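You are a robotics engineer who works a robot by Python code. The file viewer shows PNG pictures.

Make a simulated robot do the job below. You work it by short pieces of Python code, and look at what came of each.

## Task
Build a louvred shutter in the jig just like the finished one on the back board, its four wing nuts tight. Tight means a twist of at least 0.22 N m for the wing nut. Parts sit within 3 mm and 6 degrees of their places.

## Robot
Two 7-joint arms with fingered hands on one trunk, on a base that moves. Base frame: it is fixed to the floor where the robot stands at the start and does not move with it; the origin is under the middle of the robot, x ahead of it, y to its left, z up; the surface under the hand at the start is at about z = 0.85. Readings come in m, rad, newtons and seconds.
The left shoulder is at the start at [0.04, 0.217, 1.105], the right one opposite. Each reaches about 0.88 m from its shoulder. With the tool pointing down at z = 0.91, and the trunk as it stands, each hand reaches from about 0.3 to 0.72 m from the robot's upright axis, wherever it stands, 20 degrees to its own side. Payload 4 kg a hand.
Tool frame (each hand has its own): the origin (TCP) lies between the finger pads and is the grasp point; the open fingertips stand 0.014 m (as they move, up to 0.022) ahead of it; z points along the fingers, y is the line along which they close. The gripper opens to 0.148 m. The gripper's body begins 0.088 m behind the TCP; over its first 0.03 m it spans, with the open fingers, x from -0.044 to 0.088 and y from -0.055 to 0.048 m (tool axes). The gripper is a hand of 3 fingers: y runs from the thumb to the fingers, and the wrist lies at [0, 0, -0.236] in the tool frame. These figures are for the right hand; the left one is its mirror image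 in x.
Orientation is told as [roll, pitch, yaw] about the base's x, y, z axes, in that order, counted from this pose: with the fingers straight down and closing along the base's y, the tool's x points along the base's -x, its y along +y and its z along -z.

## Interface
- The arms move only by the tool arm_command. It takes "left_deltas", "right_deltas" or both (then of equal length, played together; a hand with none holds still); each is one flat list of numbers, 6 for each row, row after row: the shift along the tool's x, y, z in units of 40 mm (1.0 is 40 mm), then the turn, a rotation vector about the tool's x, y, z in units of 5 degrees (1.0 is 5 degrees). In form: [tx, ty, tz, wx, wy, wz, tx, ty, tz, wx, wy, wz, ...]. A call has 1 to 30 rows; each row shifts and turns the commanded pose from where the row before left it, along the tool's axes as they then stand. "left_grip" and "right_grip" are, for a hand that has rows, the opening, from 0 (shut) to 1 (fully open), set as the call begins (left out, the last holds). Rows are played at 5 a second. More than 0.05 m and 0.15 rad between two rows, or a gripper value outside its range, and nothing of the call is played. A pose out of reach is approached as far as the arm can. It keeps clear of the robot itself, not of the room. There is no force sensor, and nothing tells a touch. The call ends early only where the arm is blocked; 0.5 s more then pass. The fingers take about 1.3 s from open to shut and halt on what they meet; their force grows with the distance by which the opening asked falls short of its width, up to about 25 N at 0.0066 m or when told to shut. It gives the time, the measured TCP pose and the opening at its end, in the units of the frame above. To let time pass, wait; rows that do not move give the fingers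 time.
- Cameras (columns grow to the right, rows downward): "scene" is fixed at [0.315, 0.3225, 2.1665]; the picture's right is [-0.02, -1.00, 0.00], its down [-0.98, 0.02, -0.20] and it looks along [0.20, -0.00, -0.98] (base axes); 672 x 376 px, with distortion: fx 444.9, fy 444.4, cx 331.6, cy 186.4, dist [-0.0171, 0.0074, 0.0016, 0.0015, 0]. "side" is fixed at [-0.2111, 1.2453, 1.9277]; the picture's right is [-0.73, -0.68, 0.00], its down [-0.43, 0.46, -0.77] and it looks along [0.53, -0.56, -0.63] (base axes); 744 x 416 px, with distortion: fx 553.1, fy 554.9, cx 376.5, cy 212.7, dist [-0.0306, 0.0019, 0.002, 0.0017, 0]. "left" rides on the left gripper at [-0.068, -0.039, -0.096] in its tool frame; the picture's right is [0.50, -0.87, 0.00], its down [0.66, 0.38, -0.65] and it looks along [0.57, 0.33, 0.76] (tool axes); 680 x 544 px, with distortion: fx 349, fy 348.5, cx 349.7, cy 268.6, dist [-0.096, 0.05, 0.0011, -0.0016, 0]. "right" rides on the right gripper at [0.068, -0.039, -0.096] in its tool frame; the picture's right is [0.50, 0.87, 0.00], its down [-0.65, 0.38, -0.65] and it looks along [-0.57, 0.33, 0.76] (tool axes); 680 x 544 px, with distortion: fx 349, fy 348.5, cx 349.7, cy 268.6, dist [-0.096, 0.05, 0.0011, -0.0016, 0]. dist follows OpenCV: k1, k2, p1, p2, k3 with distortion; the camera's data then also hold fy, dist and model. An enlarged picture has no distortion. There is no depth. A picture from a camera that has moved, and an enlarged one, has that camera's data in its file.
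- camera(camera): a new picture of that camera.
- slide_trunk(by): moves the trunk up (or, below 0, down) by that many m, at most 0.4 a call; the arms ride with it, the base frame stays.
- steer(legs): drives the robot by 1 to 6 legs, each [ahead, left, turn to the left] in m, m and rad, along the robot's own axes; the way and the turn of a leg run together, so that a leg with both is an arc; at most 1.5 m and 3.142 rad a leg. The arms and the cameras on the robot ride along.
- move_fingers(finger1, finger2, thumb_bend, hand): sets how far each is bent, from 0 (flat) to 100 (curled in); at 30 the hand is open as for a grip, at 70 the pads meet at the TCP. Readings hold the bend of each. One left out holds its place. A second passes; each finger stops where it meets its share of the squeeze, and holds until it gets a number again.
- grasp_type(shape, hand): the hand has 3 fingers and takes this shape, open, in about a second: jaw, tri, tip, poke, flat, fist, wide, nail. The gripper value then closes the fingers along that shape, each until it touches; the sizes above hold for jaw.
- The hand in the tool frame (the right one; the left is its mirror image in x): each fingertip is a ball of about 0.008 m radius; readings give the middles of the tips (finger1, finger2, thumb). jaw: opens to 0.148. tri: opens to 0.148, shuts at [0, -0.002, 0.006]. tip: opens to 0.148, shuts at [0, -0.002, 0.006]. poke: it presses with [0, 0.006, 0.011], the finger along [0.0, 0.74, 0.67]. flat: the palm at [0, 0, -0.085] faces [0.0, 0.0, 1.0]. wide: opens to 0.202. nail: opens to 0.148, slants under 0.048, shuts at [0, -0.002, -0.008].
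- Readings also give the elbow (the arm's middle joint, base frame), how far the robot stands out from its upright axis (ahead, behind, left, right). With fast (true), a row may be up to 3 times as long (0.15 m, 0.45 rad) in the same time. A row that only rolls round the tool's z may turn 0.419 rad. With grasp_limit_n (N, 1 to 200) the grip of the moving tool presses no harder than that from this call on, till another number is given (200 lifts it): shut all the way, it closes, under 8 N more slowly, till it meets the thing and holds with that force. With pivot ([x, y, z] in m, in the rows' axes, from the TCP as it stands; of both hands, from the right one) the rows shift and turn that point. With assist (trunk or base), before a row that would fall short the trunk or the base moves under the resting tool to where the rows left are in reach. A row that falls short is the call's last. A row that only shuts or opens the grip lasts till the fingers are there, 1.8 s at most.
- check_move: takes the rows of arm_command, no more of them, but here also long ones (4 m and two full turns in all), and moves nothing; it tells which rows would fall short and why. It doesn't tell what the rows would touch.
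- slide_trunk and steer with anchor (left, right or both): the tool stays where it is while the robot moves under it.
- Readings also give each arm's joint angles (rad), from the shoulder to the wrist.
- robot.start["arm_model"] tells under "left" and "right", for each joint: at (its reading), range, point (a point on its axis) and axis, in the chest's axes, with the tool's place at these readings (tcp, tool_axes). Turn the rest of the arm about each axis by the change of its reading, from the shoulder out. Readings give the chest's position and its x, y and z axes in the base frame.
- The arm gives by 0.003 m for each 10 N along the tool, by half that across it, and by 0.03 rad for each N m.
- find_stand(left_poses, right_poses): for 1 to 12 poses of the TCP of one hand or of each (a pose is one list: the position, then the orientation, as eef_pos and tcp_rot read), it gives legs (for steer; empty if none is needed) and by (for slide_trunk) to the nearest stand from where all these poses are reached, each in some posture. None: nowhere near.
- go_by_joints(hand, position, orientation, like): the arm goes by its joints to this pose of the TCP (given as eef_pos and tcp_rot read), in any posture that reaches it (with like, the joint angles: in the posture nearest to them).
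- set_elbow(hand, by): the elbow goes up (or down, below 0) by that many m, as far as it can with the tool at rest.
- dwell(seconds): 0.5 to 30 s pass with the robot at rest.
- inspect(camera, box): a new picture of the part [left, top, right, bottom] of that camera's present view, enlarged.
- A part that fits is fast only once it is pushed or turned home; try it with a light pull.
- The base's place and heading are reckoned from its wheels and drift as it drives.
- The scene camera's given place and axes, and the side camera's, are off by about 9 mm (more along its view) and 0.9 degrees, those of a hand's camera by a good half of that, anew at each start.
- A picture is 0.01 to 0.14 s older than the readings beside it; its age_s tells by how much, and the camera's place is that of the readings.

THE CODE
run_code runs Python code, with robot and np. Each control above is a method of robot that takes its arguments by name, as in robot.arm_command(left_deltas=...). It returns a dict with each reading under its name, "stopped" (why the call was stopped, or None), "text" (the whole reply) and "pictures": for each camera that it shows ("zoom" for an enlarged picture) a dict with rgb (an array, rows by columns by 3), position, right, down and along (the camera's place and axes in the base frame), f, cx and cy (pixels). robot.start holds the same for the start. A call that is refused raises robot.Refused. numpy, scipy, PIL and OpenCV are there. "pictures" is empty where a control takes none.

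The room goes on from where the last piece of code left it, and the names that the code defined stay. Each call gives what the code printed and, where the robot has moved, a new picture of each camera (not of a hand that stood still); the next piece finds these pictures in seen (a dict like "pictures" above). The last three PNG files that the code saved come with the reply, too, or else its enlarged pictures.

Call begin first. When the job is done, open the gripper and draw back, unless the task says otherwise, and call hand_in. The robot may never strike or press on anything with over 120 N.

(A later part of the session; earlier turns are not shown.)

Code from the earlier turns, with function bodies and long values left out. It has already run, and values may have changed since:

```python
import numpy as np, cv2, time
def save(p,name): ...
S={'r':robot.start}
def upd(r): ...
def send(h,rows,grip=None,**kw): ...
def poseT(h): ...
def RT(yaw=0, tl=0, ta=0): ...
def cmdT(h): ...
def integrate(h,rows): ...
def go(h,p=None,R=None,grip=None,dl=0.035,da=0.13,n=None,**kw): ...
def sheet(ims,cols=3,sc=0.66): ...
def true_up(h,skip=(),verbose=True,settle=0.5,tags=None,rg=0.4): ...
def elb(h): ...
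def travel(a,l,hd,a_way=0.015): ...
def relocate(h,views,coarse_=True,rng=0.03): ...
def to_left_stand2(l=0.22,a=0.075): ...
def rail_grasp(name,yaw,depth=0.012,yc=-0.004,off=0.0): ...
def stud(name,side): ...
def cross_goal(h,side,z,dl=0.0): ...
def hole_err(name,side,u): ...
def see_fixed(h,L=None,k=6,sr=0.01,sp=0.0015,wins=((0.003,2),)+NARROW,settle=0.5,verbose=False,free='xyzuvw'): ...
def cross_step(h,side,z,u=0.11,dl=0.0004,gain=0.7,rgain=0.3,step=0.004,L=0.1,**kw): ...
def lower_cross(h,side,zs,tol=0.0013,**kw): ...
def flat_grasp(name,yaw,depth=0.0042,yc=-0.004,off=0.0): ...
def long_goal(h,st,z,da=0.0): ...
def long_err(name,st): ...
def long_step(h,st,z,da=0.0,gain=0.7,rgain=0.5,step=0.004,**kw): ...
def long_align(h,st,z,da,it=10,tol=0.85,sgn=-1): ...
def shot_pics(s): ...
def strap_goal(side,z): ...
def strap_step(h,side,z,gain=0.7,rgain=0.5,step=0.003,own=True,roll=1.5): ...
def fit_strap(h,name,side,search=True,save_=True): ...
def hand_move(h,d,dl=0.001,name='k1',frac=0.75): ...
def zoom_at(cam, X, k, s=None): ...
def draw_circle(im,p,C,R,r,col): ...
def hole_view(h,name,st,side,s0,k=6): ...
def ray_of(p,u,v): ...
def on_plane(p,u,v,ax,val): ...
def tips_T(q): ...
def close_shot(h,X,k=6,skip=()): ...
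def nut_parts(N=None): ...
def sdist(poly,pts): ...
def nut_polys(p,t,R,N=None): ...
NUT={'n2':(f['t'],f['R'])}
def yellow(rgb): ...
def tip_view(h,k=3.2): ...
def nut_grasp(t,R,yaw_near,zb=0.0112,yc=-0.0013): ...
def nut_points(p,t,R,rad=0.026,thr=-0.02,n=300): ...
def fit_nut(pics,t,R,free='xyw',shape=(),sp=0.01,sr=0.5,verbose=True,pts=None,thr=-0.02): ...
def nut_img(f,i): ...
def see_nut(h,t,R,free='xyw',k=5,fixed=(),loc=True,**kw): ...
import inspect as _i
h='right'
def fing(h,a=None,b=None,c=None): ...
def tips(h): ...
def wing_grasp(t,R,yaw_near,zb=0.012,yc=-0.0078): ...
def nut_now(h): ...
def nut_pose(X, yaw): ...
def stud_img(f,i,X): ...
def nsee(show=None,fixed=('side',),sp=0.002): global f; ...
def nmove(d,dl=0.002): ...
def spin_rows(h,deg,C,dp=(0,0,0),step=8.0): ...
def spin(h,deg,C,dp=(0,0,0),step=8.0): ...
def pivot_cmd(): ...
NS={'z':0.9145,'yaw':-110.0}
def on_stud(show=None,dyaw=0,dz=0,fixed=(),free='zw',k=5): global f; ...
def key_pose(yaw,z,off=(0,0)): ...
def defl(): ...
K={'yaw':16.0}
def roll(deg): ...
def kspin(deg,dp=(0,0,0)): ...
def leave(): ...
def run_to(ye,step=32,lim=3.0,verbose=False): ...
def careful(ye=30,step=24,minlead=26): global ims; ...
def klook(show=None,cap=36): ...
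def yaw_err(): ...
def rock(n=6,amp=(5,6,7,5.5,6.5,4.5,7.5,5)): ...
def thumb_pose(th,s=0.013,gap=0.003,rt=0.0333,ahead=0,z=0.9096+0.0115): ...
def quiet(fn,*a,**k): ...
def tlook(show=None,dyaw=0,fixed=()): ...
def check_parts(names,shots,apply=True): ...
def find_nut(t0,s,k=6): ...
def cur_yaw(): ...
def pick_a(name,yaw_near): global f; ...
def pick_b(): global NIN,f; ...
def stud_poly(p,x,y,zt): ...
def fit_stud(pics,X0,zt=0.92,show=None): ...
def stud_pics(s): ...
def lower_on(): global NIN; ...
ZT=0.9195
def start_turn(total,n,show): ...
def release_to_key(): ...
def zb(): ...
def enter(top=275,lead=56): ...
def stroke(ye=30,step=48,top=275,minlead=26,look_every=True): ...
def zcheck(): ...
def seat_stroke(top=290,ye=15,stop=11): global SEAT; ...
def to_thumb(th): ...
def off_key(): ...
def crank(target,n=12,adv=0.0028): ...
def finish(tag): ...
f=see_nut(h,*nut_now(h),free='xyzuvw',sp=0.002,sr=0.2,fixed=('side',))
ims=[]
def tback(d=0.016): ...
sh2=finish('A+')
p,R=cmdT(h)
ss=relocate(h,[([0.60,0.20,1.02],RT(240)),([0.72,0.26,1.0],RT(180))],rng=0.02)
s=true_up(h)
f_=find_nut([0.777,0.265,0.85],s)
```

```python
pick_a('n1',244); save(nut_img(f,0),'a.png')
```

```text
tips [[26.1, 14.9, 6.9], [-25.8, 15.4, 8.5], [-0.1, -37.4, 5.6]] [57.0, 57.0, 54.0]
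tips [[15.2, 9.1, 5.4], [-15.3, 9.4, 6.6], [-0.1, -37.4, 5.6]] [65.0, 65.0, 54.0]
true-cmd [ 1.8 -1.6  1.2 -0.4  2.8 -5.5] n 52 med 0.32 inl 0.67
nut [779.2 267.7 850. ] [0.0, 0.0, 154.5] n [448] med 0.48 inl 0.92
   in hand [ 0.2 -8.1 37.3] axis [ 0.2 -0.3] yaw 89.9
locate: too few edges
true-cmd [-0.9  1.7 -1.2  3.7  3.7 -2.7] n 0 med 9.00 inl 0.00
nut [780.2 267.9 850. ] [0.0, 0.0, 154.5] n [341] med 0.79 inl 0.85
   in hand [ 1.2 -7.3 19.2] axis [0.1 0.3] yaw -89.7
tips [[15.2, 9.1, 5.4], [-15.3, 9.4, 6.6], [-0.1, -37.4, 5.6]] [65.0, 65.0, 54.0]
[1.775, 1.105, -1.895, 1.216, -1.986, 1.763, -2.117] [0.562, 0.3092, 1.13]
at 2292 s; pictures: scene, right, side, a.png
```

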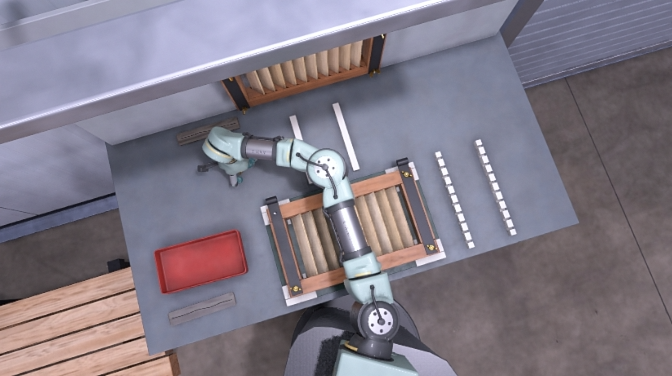

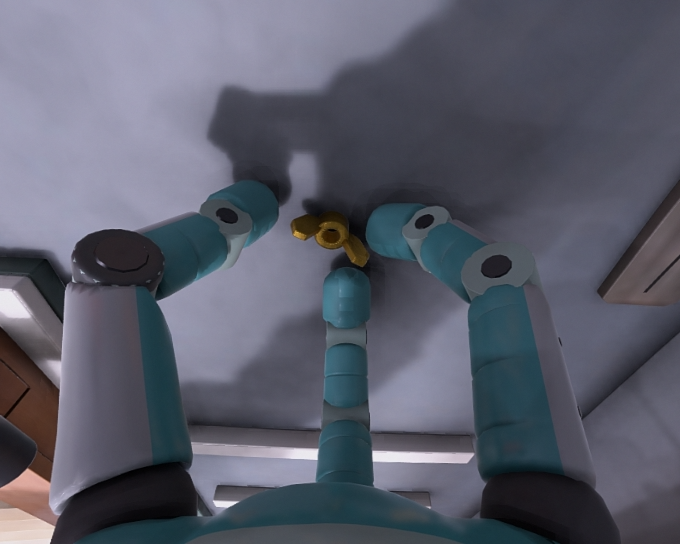

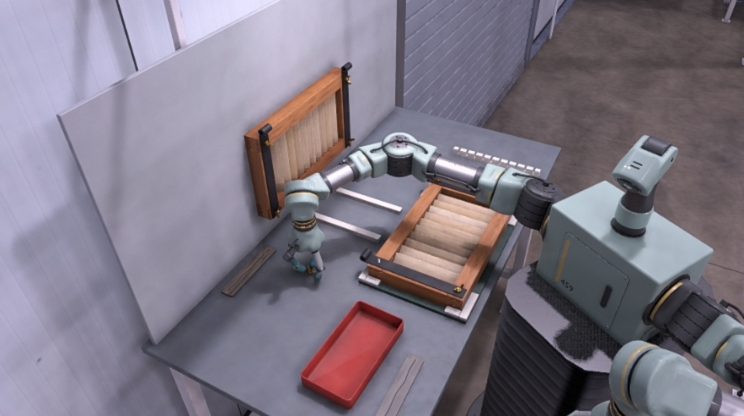

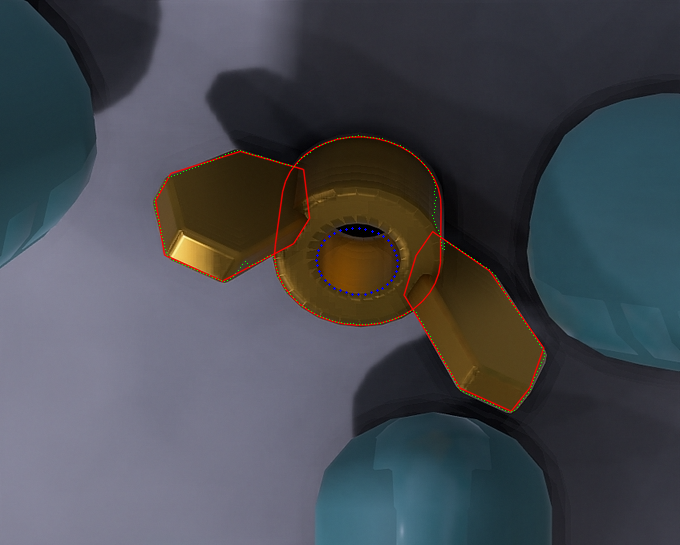

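```python
p,R=cmdT(h); e=f['in'][0]-[0,-0.0076,0.0181]; go(h,p+R@e*0.8,R,dl=0.002); upd(robot.dwell(seconds=0.5))
f=see_nut(h,f['t'],f['R']); print(poseT(h)[0],cmdT(h)[0])
e=f['in'][0]-[0,-0.0076,0.0181]
exec(_i.getsource(pick_b).replace('0.0177','0.0181').replace('abs(dz)>0.0005','abs(dz)>0.0009'))
if np.linalg.norm(e[:2])<0.0015: pick_b()
```

```text
nut [780.3 268.1 850. ] [0.0, 0.0, 154.6] n [328] med 0.78 inl 0.85
   in hand [ 0.3 -7.3 18.3] axis [0.2 0.2] yaw -89.8
[0.78738938 0.26577532 0.86692325] [0.78682465 0.26508549 0.86683509]
tips [[11.3, 6.4, 5.8], [-10.3, 5.8, 6.1], [-0.1, -37.4, 5.6]] [67.0, 67.0, 54.0]
tips [[7.0, 3.7, 6.4], [-8.4, 5.0, 7.1], [-0.1, -37.4, 5.6]] [70.0, 69.0, 54.0]
tips [[7.0, 3.7, 6.4], [-8.4, 5.0, 7.1], [-0.1, -37.4, 5.6]] [70.0, 69.0, 54.0]
nut [779.2 267.2 850. ] [0.0, 0.0, 155.2] n [225] med 1.09 inl 0.79
   in hand [-1.1 -7.8 18.3] axis [0.2 0.2] yaw 89.6
tips [[7.0, 4.5, 5.9], [-8.4, 5.0, 7.1], [0.7, -32.1, 6.0]] [70.0, 69.0, 58.0]
tips [[7.0, 4.5, 5.9], [-7.7, 6.6, 5.8], [0.7, -32.1, 6.0]] [70.0, 69.0, 58.0]
nut [779.8 266.6 850. ] [0.0, 0.0, 154.8] n [201] med 0.89 inl 0.85
   in hand [-1.1 -7.  18.2] axis [0.1 0.2] yaw 90.0
tips [[6.2, 5.8, 6.1], [-8.0, 6.9, 6.0], [-0.1, -28.1, 6.0]] [69.0, 68.0, 60.0]
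tips [[6.2, 5.8, 6.1], [-8.0, 6.9, 6.0], [-0.1, -28.1, 6.0]] [69.0, 68.0, 60.0]
nut [782.5 265.8 850. ] [0.0, 0.0, 155.1] n [174] med 0.80 inl 0.86
   in hand [-1.1 -4.5 18.4] axis [0.1 0.2] yaw 89.7
tips [[6.2, 5.8, 6.1], [-8.0, 6.9, 6.0], [-0.1, -28.1, 6.0]] [69.0, 68.0, 60.0]
nut [782.9 265.  854.4] [-2.2, 1.1, 155.0] n [176, 119] med 1.06 inl 0.73
   in hand [-1.  -4.2 18.6] axis [-2.  -0.9] yaw 89.8
at 2300 s; pictures: scene, right, side, a.png
```

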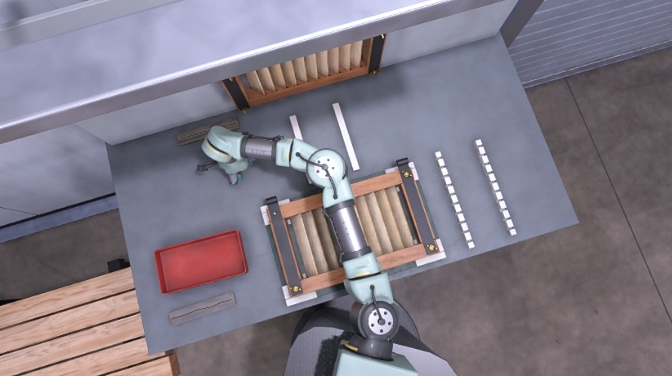

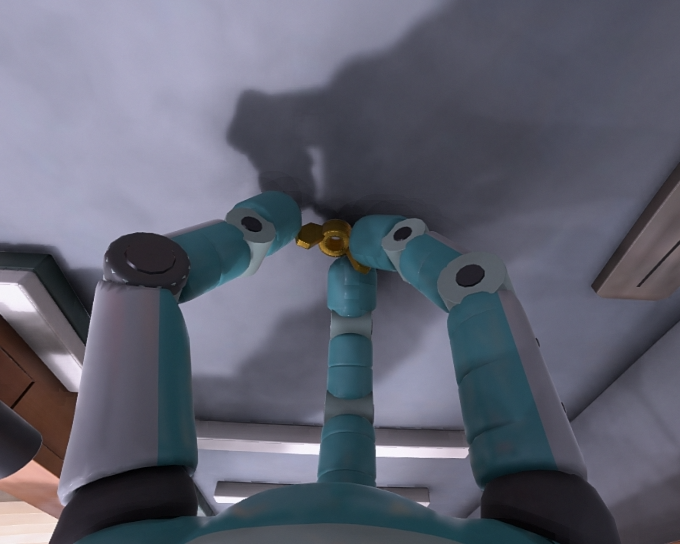

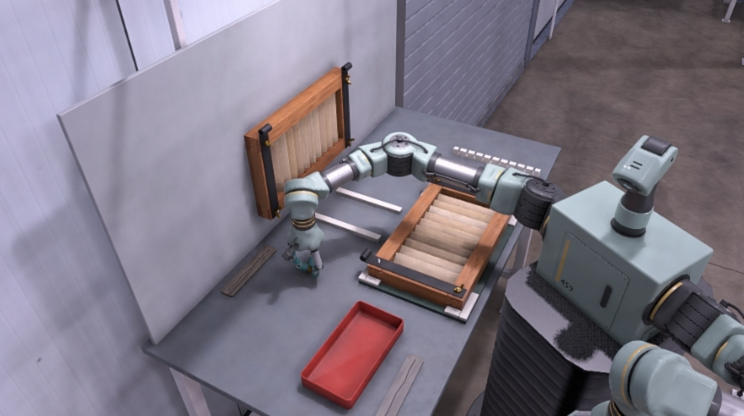

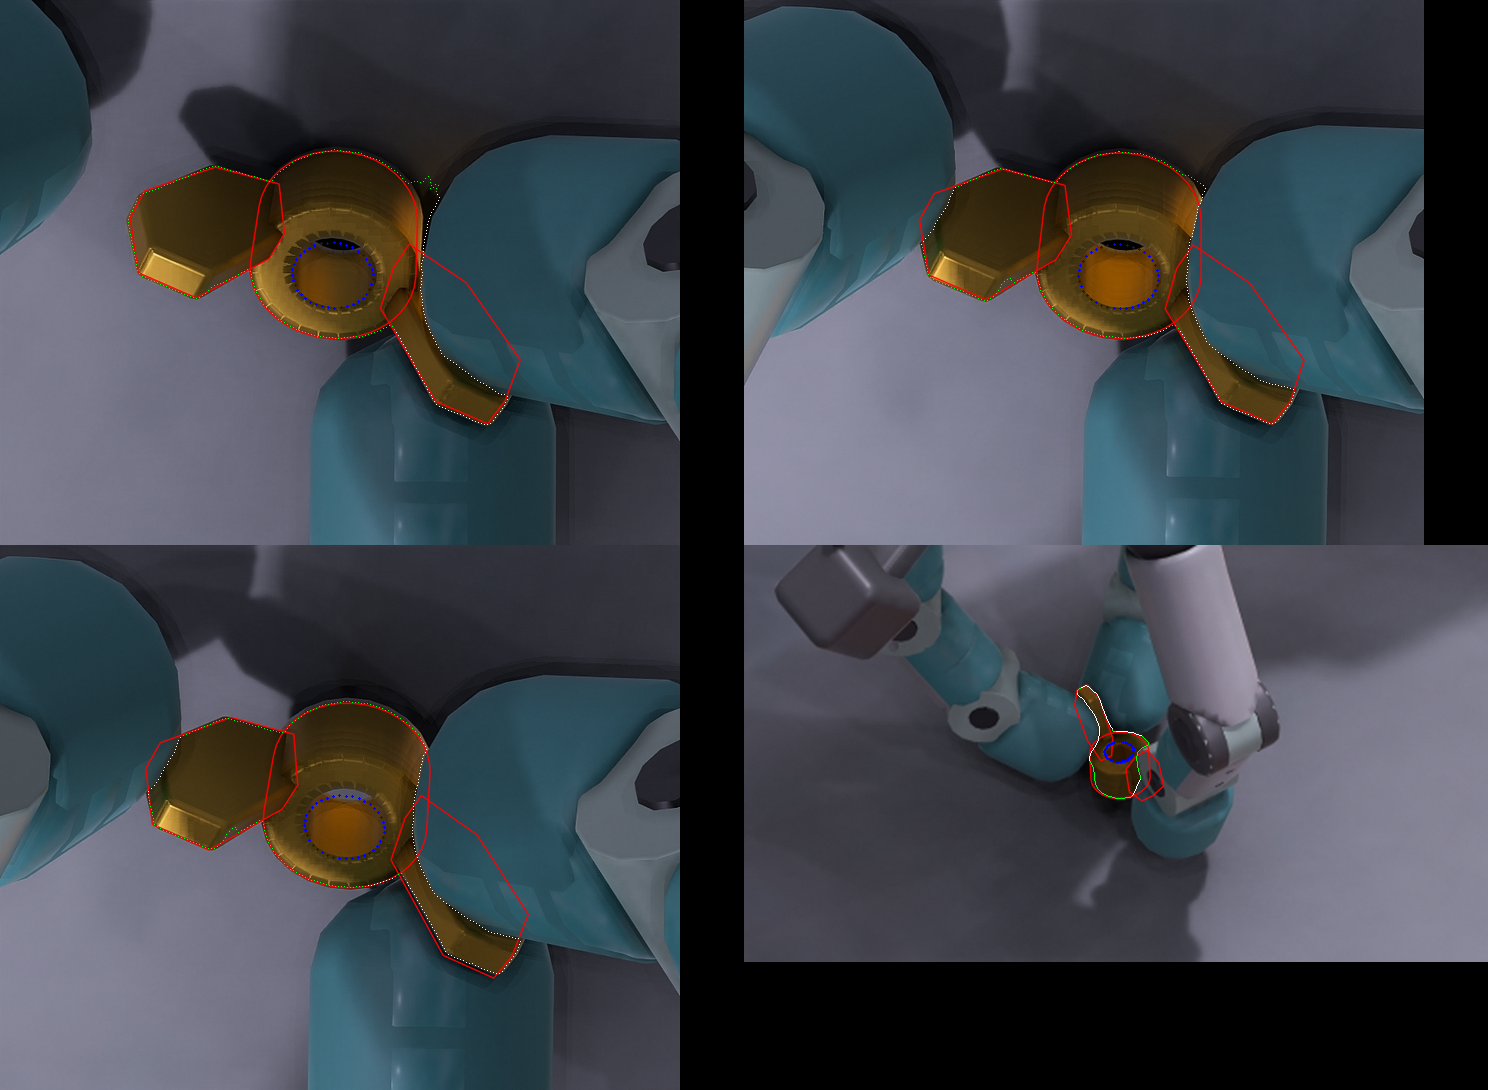

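```python
NIN=f['in']; X=stud('B',1).copy(); print(X); YAW=285
p,R=cmdT(h); go(h,[p[0],p[1],0.98],dl=0.015); go(h,[0.62,0.21,0.98],dl=0.025); print(S['r'][h+'_joint angles'],elb(h))
go(h,*nut_pose([X[0],X[1],ZT+0.03],YAW),dl=0.012); K['yaw']=YAW; s=true_up(h)
go(h,*nut_pose([X[0],X[1],ZT+0.017],YAW),dl=0.01); s=true_up(h); ims=[]
o=fit_stud(stud_pics(s),X,show=ims); print(S['r'][h+'_joint angles'],elb(h))
nsee(ims); save(sheet(ims,2,1.0),'a.png')
```

```text
[0.6103183  0.19873144 0.862     ]
[2.157, 1.325, -1.878, 1.988, -2.114, 2.183, -1.766] [ 0.627 -0.065  1.159]
true-cmd [ 0.2 -0.5  1.6  2.2 -1.2 -1.3] n 545 med 0.27 inl 0.79
true-cmd [ 0.2 -0.3 -0.2  1.5 -3.7  0. ] n 488 med 0.22 inl 0.81
stud [609.92 198.65 919.89] med 0.14 mm
[2.204, 1.326, -2.009, 2.023, -2.079, 2.105, -2.41] [ 0.62  -0.07   1.158]
nut [610.5 198.4 936.2] [0.7, -0.5, -164.4] n [170, 198] med 1.15 inl 0.73
   in hand [-1.  -4.3 18.7] axis [-1.3 -0.2] yaw 89.4
   vs stud [ 0.2 -0.4 16.7] tcp [ 0. -0. -0.]
at 2308 s; pictures: scene, right, side, a.png
```

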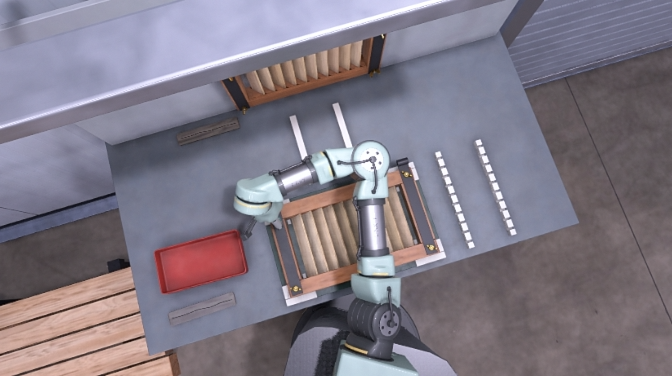

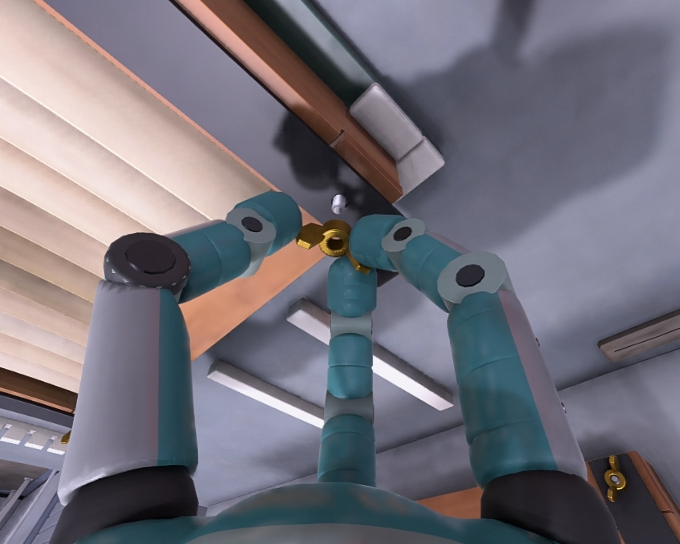

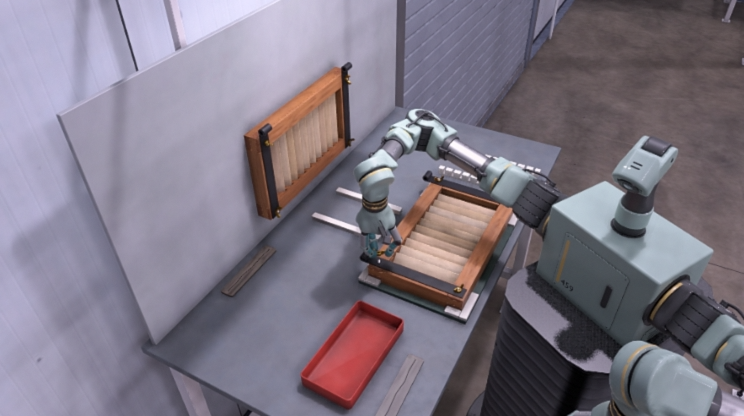

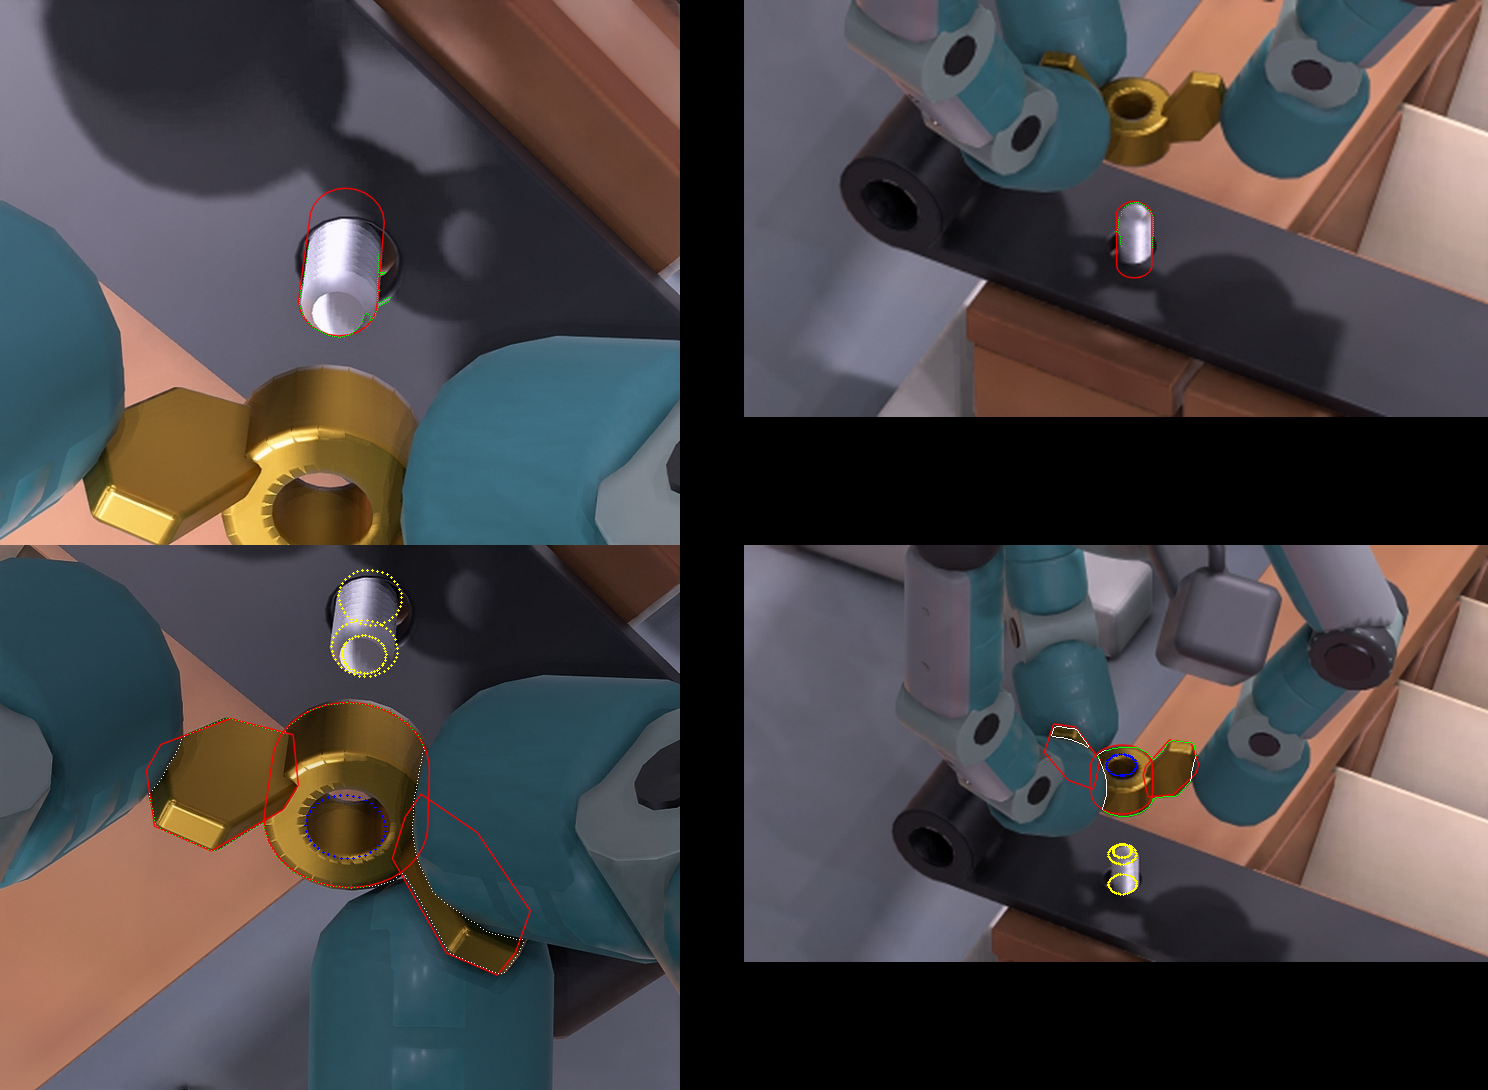

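```python
X[:2]=[0.6100,0.1986]; NIN=f['in']
go(h,*nut_pose([X[0],X[1],ZT+0.012],YAW),dl=0.005); nsee()
ims=lower_on(); tips(h); save(sheet(ims,2,1.0),'a.png')
```

```text
nut [610.  197.8 931. ] [-0.1, 0.1, -164.2] n [166, 196] med 1.02 inl 0.84
   in hand [-1.3 -4.2 19. ] axis [-1.3 -0.3] yaw 89.2
   vs stud [-0.  -0.8 11.5] tcp [-0.2 -0.6 -0.1]
nut [610.  199.2 926.5] [-0.1, 0.1, -164.2] n [166, 196] med 0.97 inl 0.91
   in hand [-1.2 -4.2 18.9] axis [-1.2 -0.2] yaw 89.2
   vs stud [-0.   0.6  7. ] tcp [-0.2 -0.1 -0.2]
nut [610.  198.6 921.6] [-0.3, 0.3, -164.0] n [167, 195] med 1.08 inl 0.85
   in hand [-1.4 -4.1 19.3] axis [-1.4 -0.5] yaw 89.0
   vs stud [-0.   0.   2.1] tcp [-0.4  0.1 -0.7]
nut [609.8 198.8 921.7] [-0.2, 0.1, -164.2] n [167, 193] med 0.96 inl 0.92
   in hand [-1.2 -4.2 19. ] axis [-1.2 -0.3] yaw 89.2
   vs stud [-0.2  0.2  2.2] tcp [-0.5  0.1  0.4]
nut [609.9 198.7 918.4] [-0.1, -0.1, -164.2] n [167, 194] med 0.82 inl 0.95
   in hand [-1.1 -4.3 18.7] axis [-1.2 -0.1] yaw 89.2
   vs stud [-0.1  0.1 -1.1] tcp [-0.4  0.   0. ]
nut [609.7 198.4 917.1] [2.2, -0.0, -164.1] n [162, 185] med 0.85 inl 0.96
   in hand [-1.5 -4.2 18.5] axis [ 1.1 -0.2] yaw 89.1
   vs stud [-0.3 -0.2 -2.4] tcp [-0.8  0.2  0.2]
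nut [610.4 198.2 915.7] [2.0, -0.6, -163.9] n [159, 185] med 0.82 inl 0.93
   in hand [-1.4 -3.9 18.5] axis [1.  0.3] yaw 88.9
   vs stud [ 0.4 -0.4 -3.8] tcp [-0.5 -0.4  0.6]
nut [610.2 198.2 914.7] [-1.3, -0.6, -163.8] n [161, 186] med 0.78 inl 0.93
   in hand [-1.1 -4.  18.5] axis [-2.4  0.4] yaw 88.8
   vs stud [ 0.2 -0.4 -4.8] tcp [-0.5 -0.8  0.3]
nut [610.2 198.2 914.6] [-1.3, -0.5, -163.8] n [159, 185] med 0.82 inl 0.92
   in hand [-1.3 -4.  18.6] axis [-2.4  0.3] yaw 88.7
   vs stud [ 0.2 -0.4 -4.9] tcp [-0.3 -0.8  0.8]
tips [[7.0, 4.8, 6.4], [-9.2, 7.2, 5.9], [-0.1, -28.1, 6.0]] [69.0, 68.0, 60.0]
at 2313 s; pictures: scene, right, side, a.png
```

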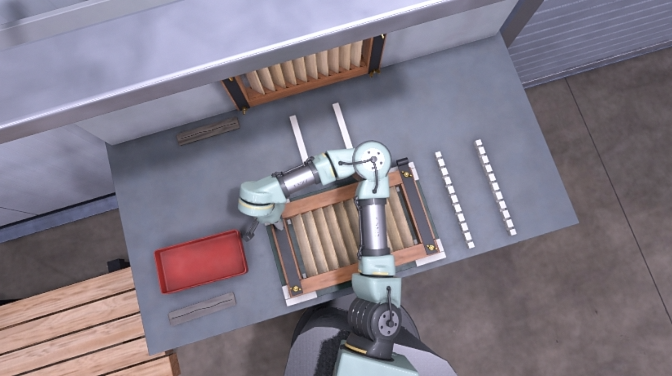

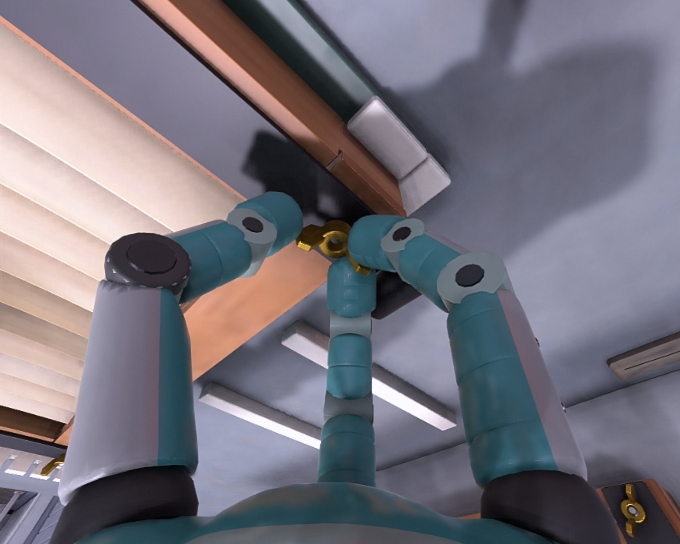

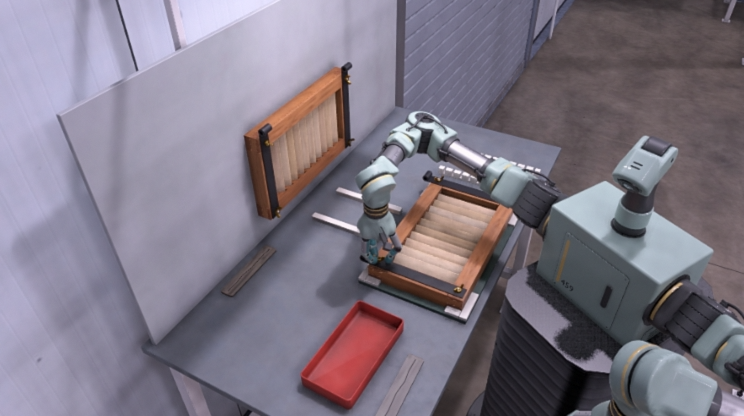

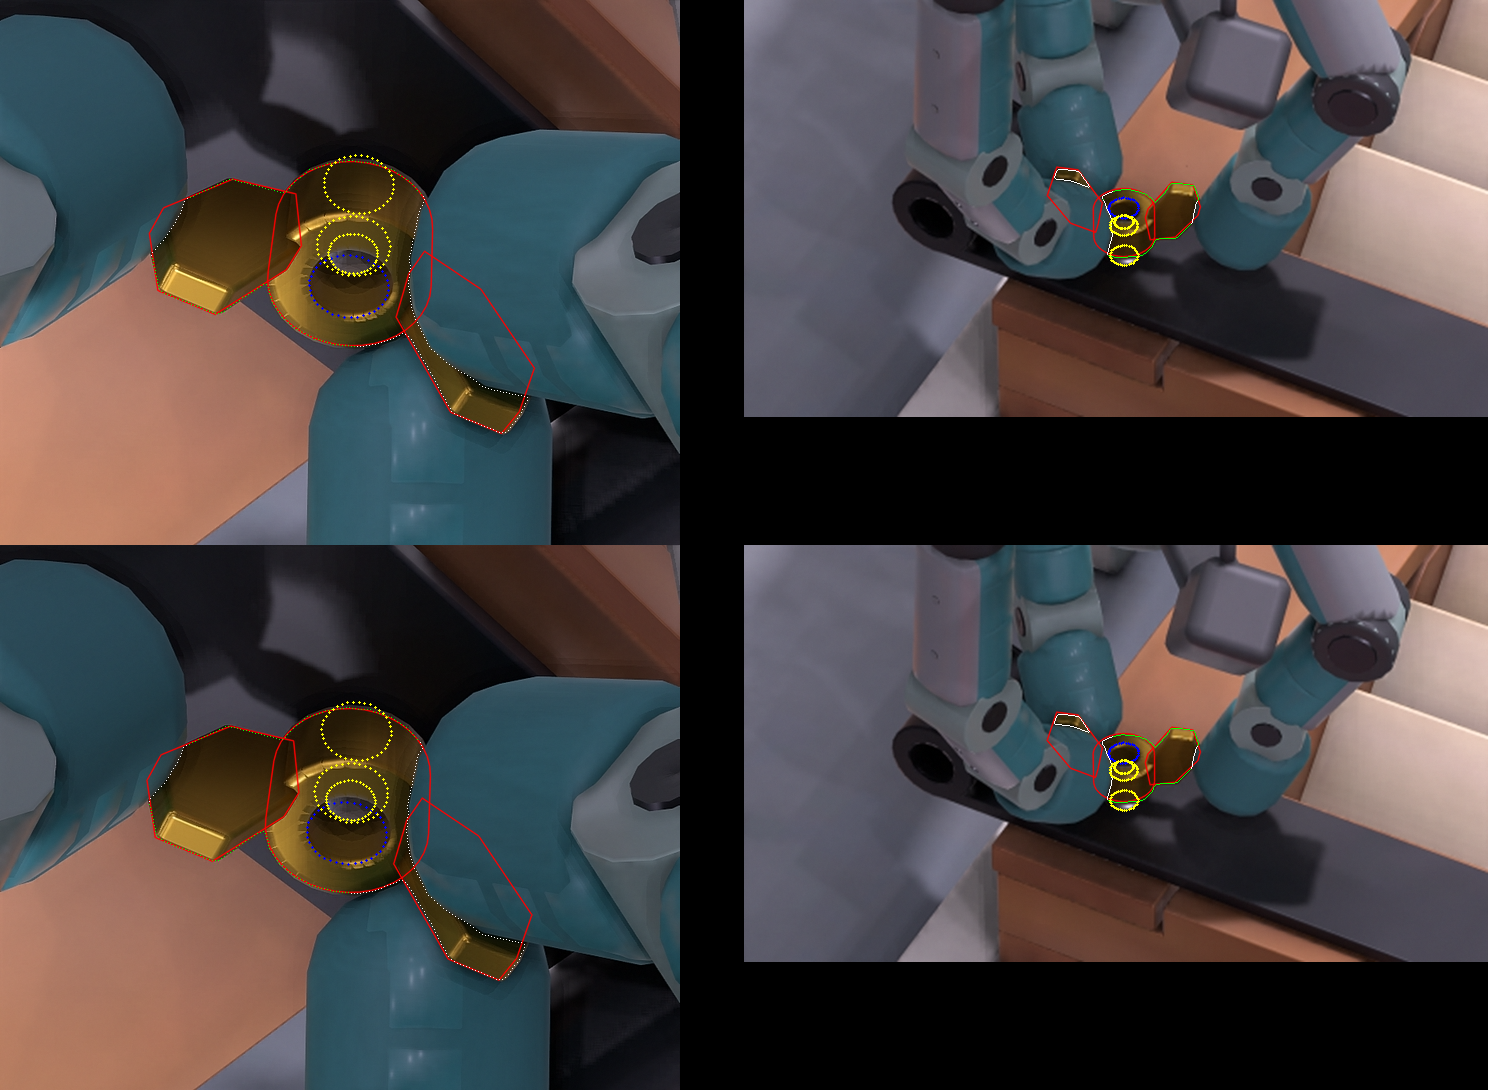

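```python
NS.update(z=f['t'][2],yaw=float(np.degrees(np.arctan2(f['R'][1,0],f['R'][0,0])))); Y0=NS['yaw']; Z0=(0.9146,Y0); print(Y0)
X[:2]=[0.6101,0.1984]; nmove([0,0,-0.0004]); nsee()
ims=[]; start_turn(120,3,ims); tips(h)
release_to_key(); ims=[]; NS['z']=0.9143; on_stud(ims,free='xyzuvw',fixed=('side',))
for k in range(4):
    ok=stroke(ye=35,top=285); zcheck()
    if not ok: break
    leave()
save(sheet(ims,2,0.9),'a.png')
```

```text
-163.78527372698835
nut [610.2 198.2 914.6] [-1.4, -0.6, -163.8] n [159, 186] med 0.84 inl 0.92
   in hand [-1.4 -4.  18.2] axis [-2.4  0.5] yaw 88.8
   vs stud [ 0.1 -0.2 -4.9] tcp [-0.4 -0.7  0.9]
nut [610.2 197.9 914. ] [-1.1, -0.4, 177.8] n [188, 170] med 0.97 inl 0.78
   in hand [-3.2 -4.1 17.8] axis [-2.1  0.8] yaw 67.3
   z 914.00 yaw -182.2 tcp-cmd [ 0.4  0.6 -0.1] q7 -1.691
   e [0.  0.3 0. ]
nut [610.4 198.1 914.4] [-1.3, 0.3, 134.6] n [190, 84] med 1.01 inl 0.71
   in hand [-2.  -4.3 17.4] axis [-2.3  0.3] yaw 70.9
   z 914.45 yaw -225.4 tcp-cmd [ 0.8 -0.   0.2] q7 -1.004
   e [-0.9 -1.1  0. ]
nut [610.3 198.1 914.2] [-1.0, -0.3, 93.3] n [191, 162] med 1.08 inl 0.75
   in hand [-2.  -4.8 17.6] axis [-2.2  0.7] yaw 71.7
   z 914.21 yaw -266.7 tcp-cmd [ 1.2 -1.   0.2] q7 -0.302
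   e [-0.9  0.3  0. ]
tips [[9.3, 3.2, 6.1], [-6.4, 6.9, 6.1], [-0.2, -28.6, 5.9]] [69.0, 70.0, 59.0]
tips [[14.0, 8.6, 6.2], [-14.0, 8.1, 6.3], [0.0, -38.3, 6.0]] [66.0, 66.0, 54.0]
tips [[21.2, 12.3, 5.9], [-21.7, 11.2, 5.7], [-0.4, -89.2, -2.6]] [61.0, 61.0, 38.0]
tips [[14.6, 8.8, 6.5], [-14.9, 8.3, 6.4], [0.0, -118.8, -19.8]] [65.0, 65.0, 9.0]
tips [[14.6, 8.8, 6.5], [-14.9, 8.3, 6.4], [0.1, -115.5, -15.9]] [65.0, 65.0, 18.0]
[-0.3 -0.3 -0.5 -0.4  0.7  0.6]
true-cmd [-0.4 -1.4  1.1 -0.5 -0.1  0.9] n 769 med 0.19 inl 0.86
nut [610.3 197.8 914. ] [-0.9, 0.2, 93.7] n [294, 321] med 0.61 inl 0.94
   in hand [ 0.5  7.8 57.5] axis [-0.9 -0. ] yaw 79.3
   z 913.96 yaw -266.3 tcp-cmd [0. 0. 0.] q7 -0.475
hand 35.0 (cam +0.26, read +0.20) nut -365.8 lead 41.1 nutxy [ 0.4 -0.3] centre [-0.   0.4 10.9] defl [-1.8 -1.8  1.1 -2.4  0.  -0.2] med 1.2
    z seen 913.57 model 914.06
hand 35.0 (cam +0.08, read +0.14) nut -533.0 lead 28.1 nutxy [ 0.5 -0.5] centre [-0.4 -0.6 11.8] defl [ 0.7  0.3 -1.1  1.2  0.3  0.1] med 1.4
    z seen 913.06 model 913.56
hand 35.0 (cam +0.16, read +0.20) nut -721.7 lead 36.9 nutxy [ 0.8 -0.5] centre [-0.2 -0.8 11.5] defl [-0.9 -1.3  0.2 -0.8  0.2  0.5] med 1.6
    z seen 912.49 model 913.06
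hand 35.0 (cam +0.29, read +0.32) nut -902.1 lead 37.4 nutxy [ 0.7 -0.5] centre [-0.9 -0.3 12. ] defl [-0.7 -1.2 -1.3 -1.1  0.8 -1. ] med 1.5
    z seen 912.24 model 912.56
at 2382 s; pictures: scene, right, side, a.png
```

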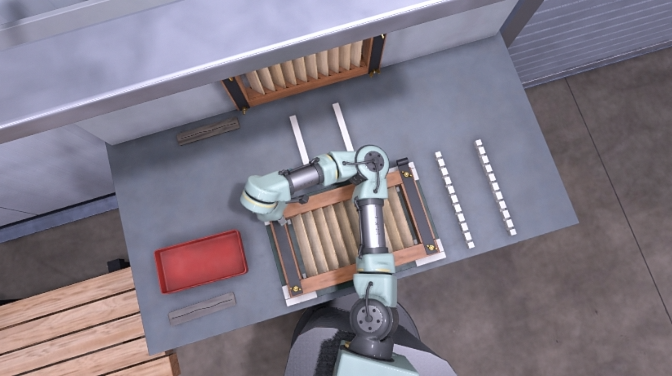

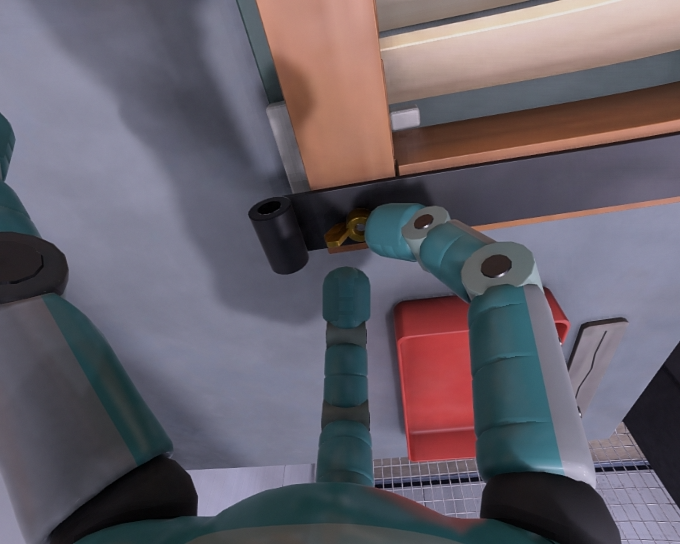

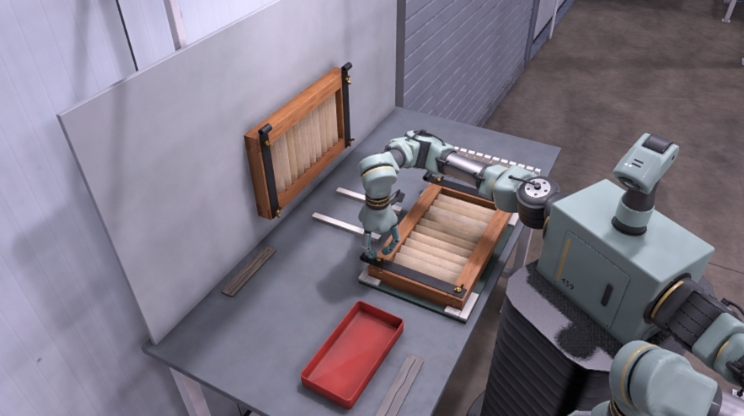

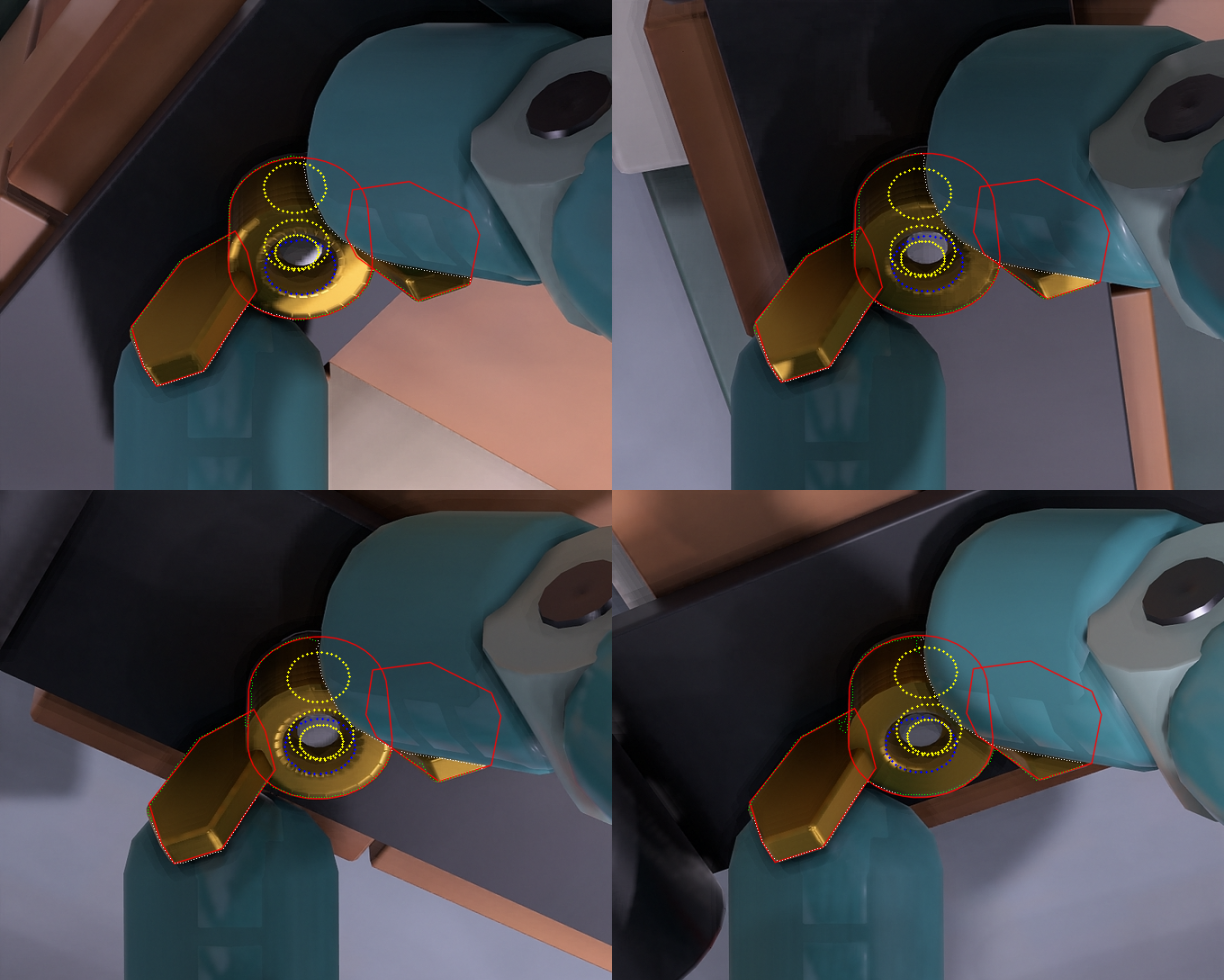

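```python
X[:2]+=[0.0003,-0.0003]
for k in range(6):
    ok=stroke(ye=35 if k<5 else 76,top=285,step=48 if k<5 else 28,minlead=24); zcheck()
    if not ok: break
    leave()
if ok: print('seat'); ok=seat_stroke(top=290,ye=25)
save(sheet(ims,2,0.9),'a.png')
```

```text
hand 35.0 (cam +0.40, read +0.37) nut -1079.7 lead 35.1 nutxy [ 0.3 -0.2] centre [ 0.8 -1.  12.4] defl [ 0.7  0.1 -0.  -0.5  0.6  0.9] med 1.4
    z seen 911.73 model 912.06
hand 35.0 (cam +0.28, read +0.32) nut -1262.2 lead 37.4 nutxy [ 0.4 -0.2] centre [-0.4 -1.1 11.9] defl [ 0.7  1.8 -0.6  0.5  0.7  0.9] med 1.4
    z seen 911.27 model 911.56
hand 35.0 (cam +0.33, read +0.37) nut -1439.5 lead 34.8 nutxy [ 0.3 -0.2] centre [-0.3 -0.2 11.5] defl [-0.5 -0.5 -0.4 -0.1 -0.7  0.2] med 1.3
    z seen 910.69 model 911.06
hand 35.0 (cam +0.06, read +0.03) nut -1617.2 lead 32.3 nutxy [ 0.2 -0.3] centre [ 0.2 -0.4 12.1] defl [ 0.3  0.5  0.2 -0.1 -0.7  0.1] med 1.3
    z seen 910.20 model 910.56
hand 35.0 (cam +0.23, read +0.20) nut -1799.0 lead 34.2 nutxy [ 0.3 -0.3] centre [ 0.7 -0.7 12.4] defl [ 1.   1.4 -1.8  0.7 -1.6  0.7] med 1.7
    z seen 909.71 model 910.06
hand 209.0 (cam +0.10, read -0.04) nut -1800.3 lead 29.4 nutxy [0.1 0. ] centre [ 0.2  1.6 12.9] defl [ 0.7  0.4 -0.6  0.5  0.   1.5] med 1.0
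hand 181.0 (cam +0.32, read +0.28) nut -1826.0 lead 27.3 nutxy [ 0.1 -0. ] centre [ 0.5  0.5 12.6] defl [ 2.2 -0.  -0.2  2.1 -0.1  1.5] med 0.9
hand 153.0 (cam +0.11, read +0.02) nut -1856.8 lead 30.0 nutxy [ 0.2 -0. ] centre [-0.3  0.2 12.8] defl [ 2.6  1.3 -0.3 -0.4  0.1  1. ] med 1.1
hand 125.0 (cam +0.16, read +0.12) nut -1887.3 lead 32.5 nutxy [ 0.2 -0.1] centre [-0.4 -0.3 13.3] defl [ 1.   1.3 -1.  -0.4 -0.1  1. ] med 0.9
hand 97.0 (cam +0.11, read +0.05) nut -1914.8 lead 31.9 nutxy [0.2 0. ] centre [ 0.2 -0.6 13.3] defl [ 1.   1.3 -1.  -0.4 -0.1  1. ] med 1.2
hand 76.0 (cam +0.08, read +0.17) nut -1936.3 lead 32.4 nutxy [0.1 0.1] centre [-0.  -1.4 13.9] defl [-0.1 -0.2  0.7  0.2  0.2 -0.3] med 1.4
    z seen 909.62 model 909.67
seat
hand 279.7 (cam -0.11, read -0.10) nut -1936.9 lead 56.5 nutxy [ 0.3 -0.2] centre [-0.7  0.5 13.4] defl [-0.7 -0.   0.  -0.3  0.3  0.2] med 1.5
hand 259.7 (cam +0.04, read +0.08) nut -1936.7 lead 36.4 nutxy [ 0.1 -0.1] centre [ 0.3  0.3 13.9] defl [ 0.4 -0.  -0.4 -0.3 -0.2  0.2] med 1.4
hand 245.7 (cam +0.28, read +0.38) nut -1945.7 lead 31.7 nutxy [ 0.1 -0.1] centre [ 0.3  1.  13.6] defl [ 0.4 -0.  -0.4 -0.3 -0.2  0.2] med 1.4
hand 231.7 (cam +0.15, read +0.35) nut -1959.9 lead 31.7 nutxy [ 0.1 -0.1] centre [ 0.4  0.7 13.3] defl [ 0.4 -0.  -0.4 -0.3 -0.2  0.2] med 1.2
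hand 217.7 (cam +0.21, read +0.25) nut -1972.7 lead 30.6 nutxy [-0.3 -0.1] centre [ 0.9  0.5 13.4] defl [ 0.4 -0.  -0.4 -0.3 -0.2  0.2] med 1.0
hand 203.7 (cam +0.38, read +0.50) nut -1985.0 lead 29.0 nutxy [-0. -0.] centre [ 1.1  0.3 14.1] defl [ 0.4 -0.9 -0.4  1.2 -0.2 -0.1] med 0.8
hand 189.7 (cam +0.34, read +0.18) nut -1997.0 lead 27.0 nutxy [-0.1 -0.1] centre [ 0.8 -0.7 13.5] defl [ 2.  -0.2 -1.8 -0.2  1.   0.2] med 0.8
hand 175.7 (cam +0.37, read +0.25) nut -2006.6 lead 22.6 nutxy [-0.3  0. ] centre [ 0.1 -0.  13.8] defl [ 1.4  0.2 -0.3  1.6  0.6  0. ] med 1.1
hand 161.7 (cam +0.48, read +0.38) nut -2017.0 lead 19.2 nutxy [-0.7  0.1] centre [ 0.5  0.2 14.3] defl [ 2.9  2.  -0.9  2.   0.3 -0.2] med 1.2
hand 151.7 (cam +0.54, read +0.58) nut -2023.5 lead 15.7 nutxy [ 0.2 -0.1] centre [-0.2  0.2 13.2] defl [ 3.3  2.4 -1.8  1.9  0.1  1.6] med 0.9
hand 141.7 (cam +0.55, read +0.55) nut -2030.9 lead 13.1 nutxy [ 0.3 -0.1] centre [-0.1  0.4 13.2] defl [ 3.3  2.9 -1.8  2.7  0.1  1. ] med 1.1
hand 131.7 (cam +0.76, read +0.64) nut -2037.5 lead 9.9 nutxy [0.3 0.1] centre [-0.3 -0.2 12.9] defl [ 4.4  2.9 -1.8  2.7 -0.5  1. ] med 1.2
at 2488 s; pictures: scene, right, side, a.png
```

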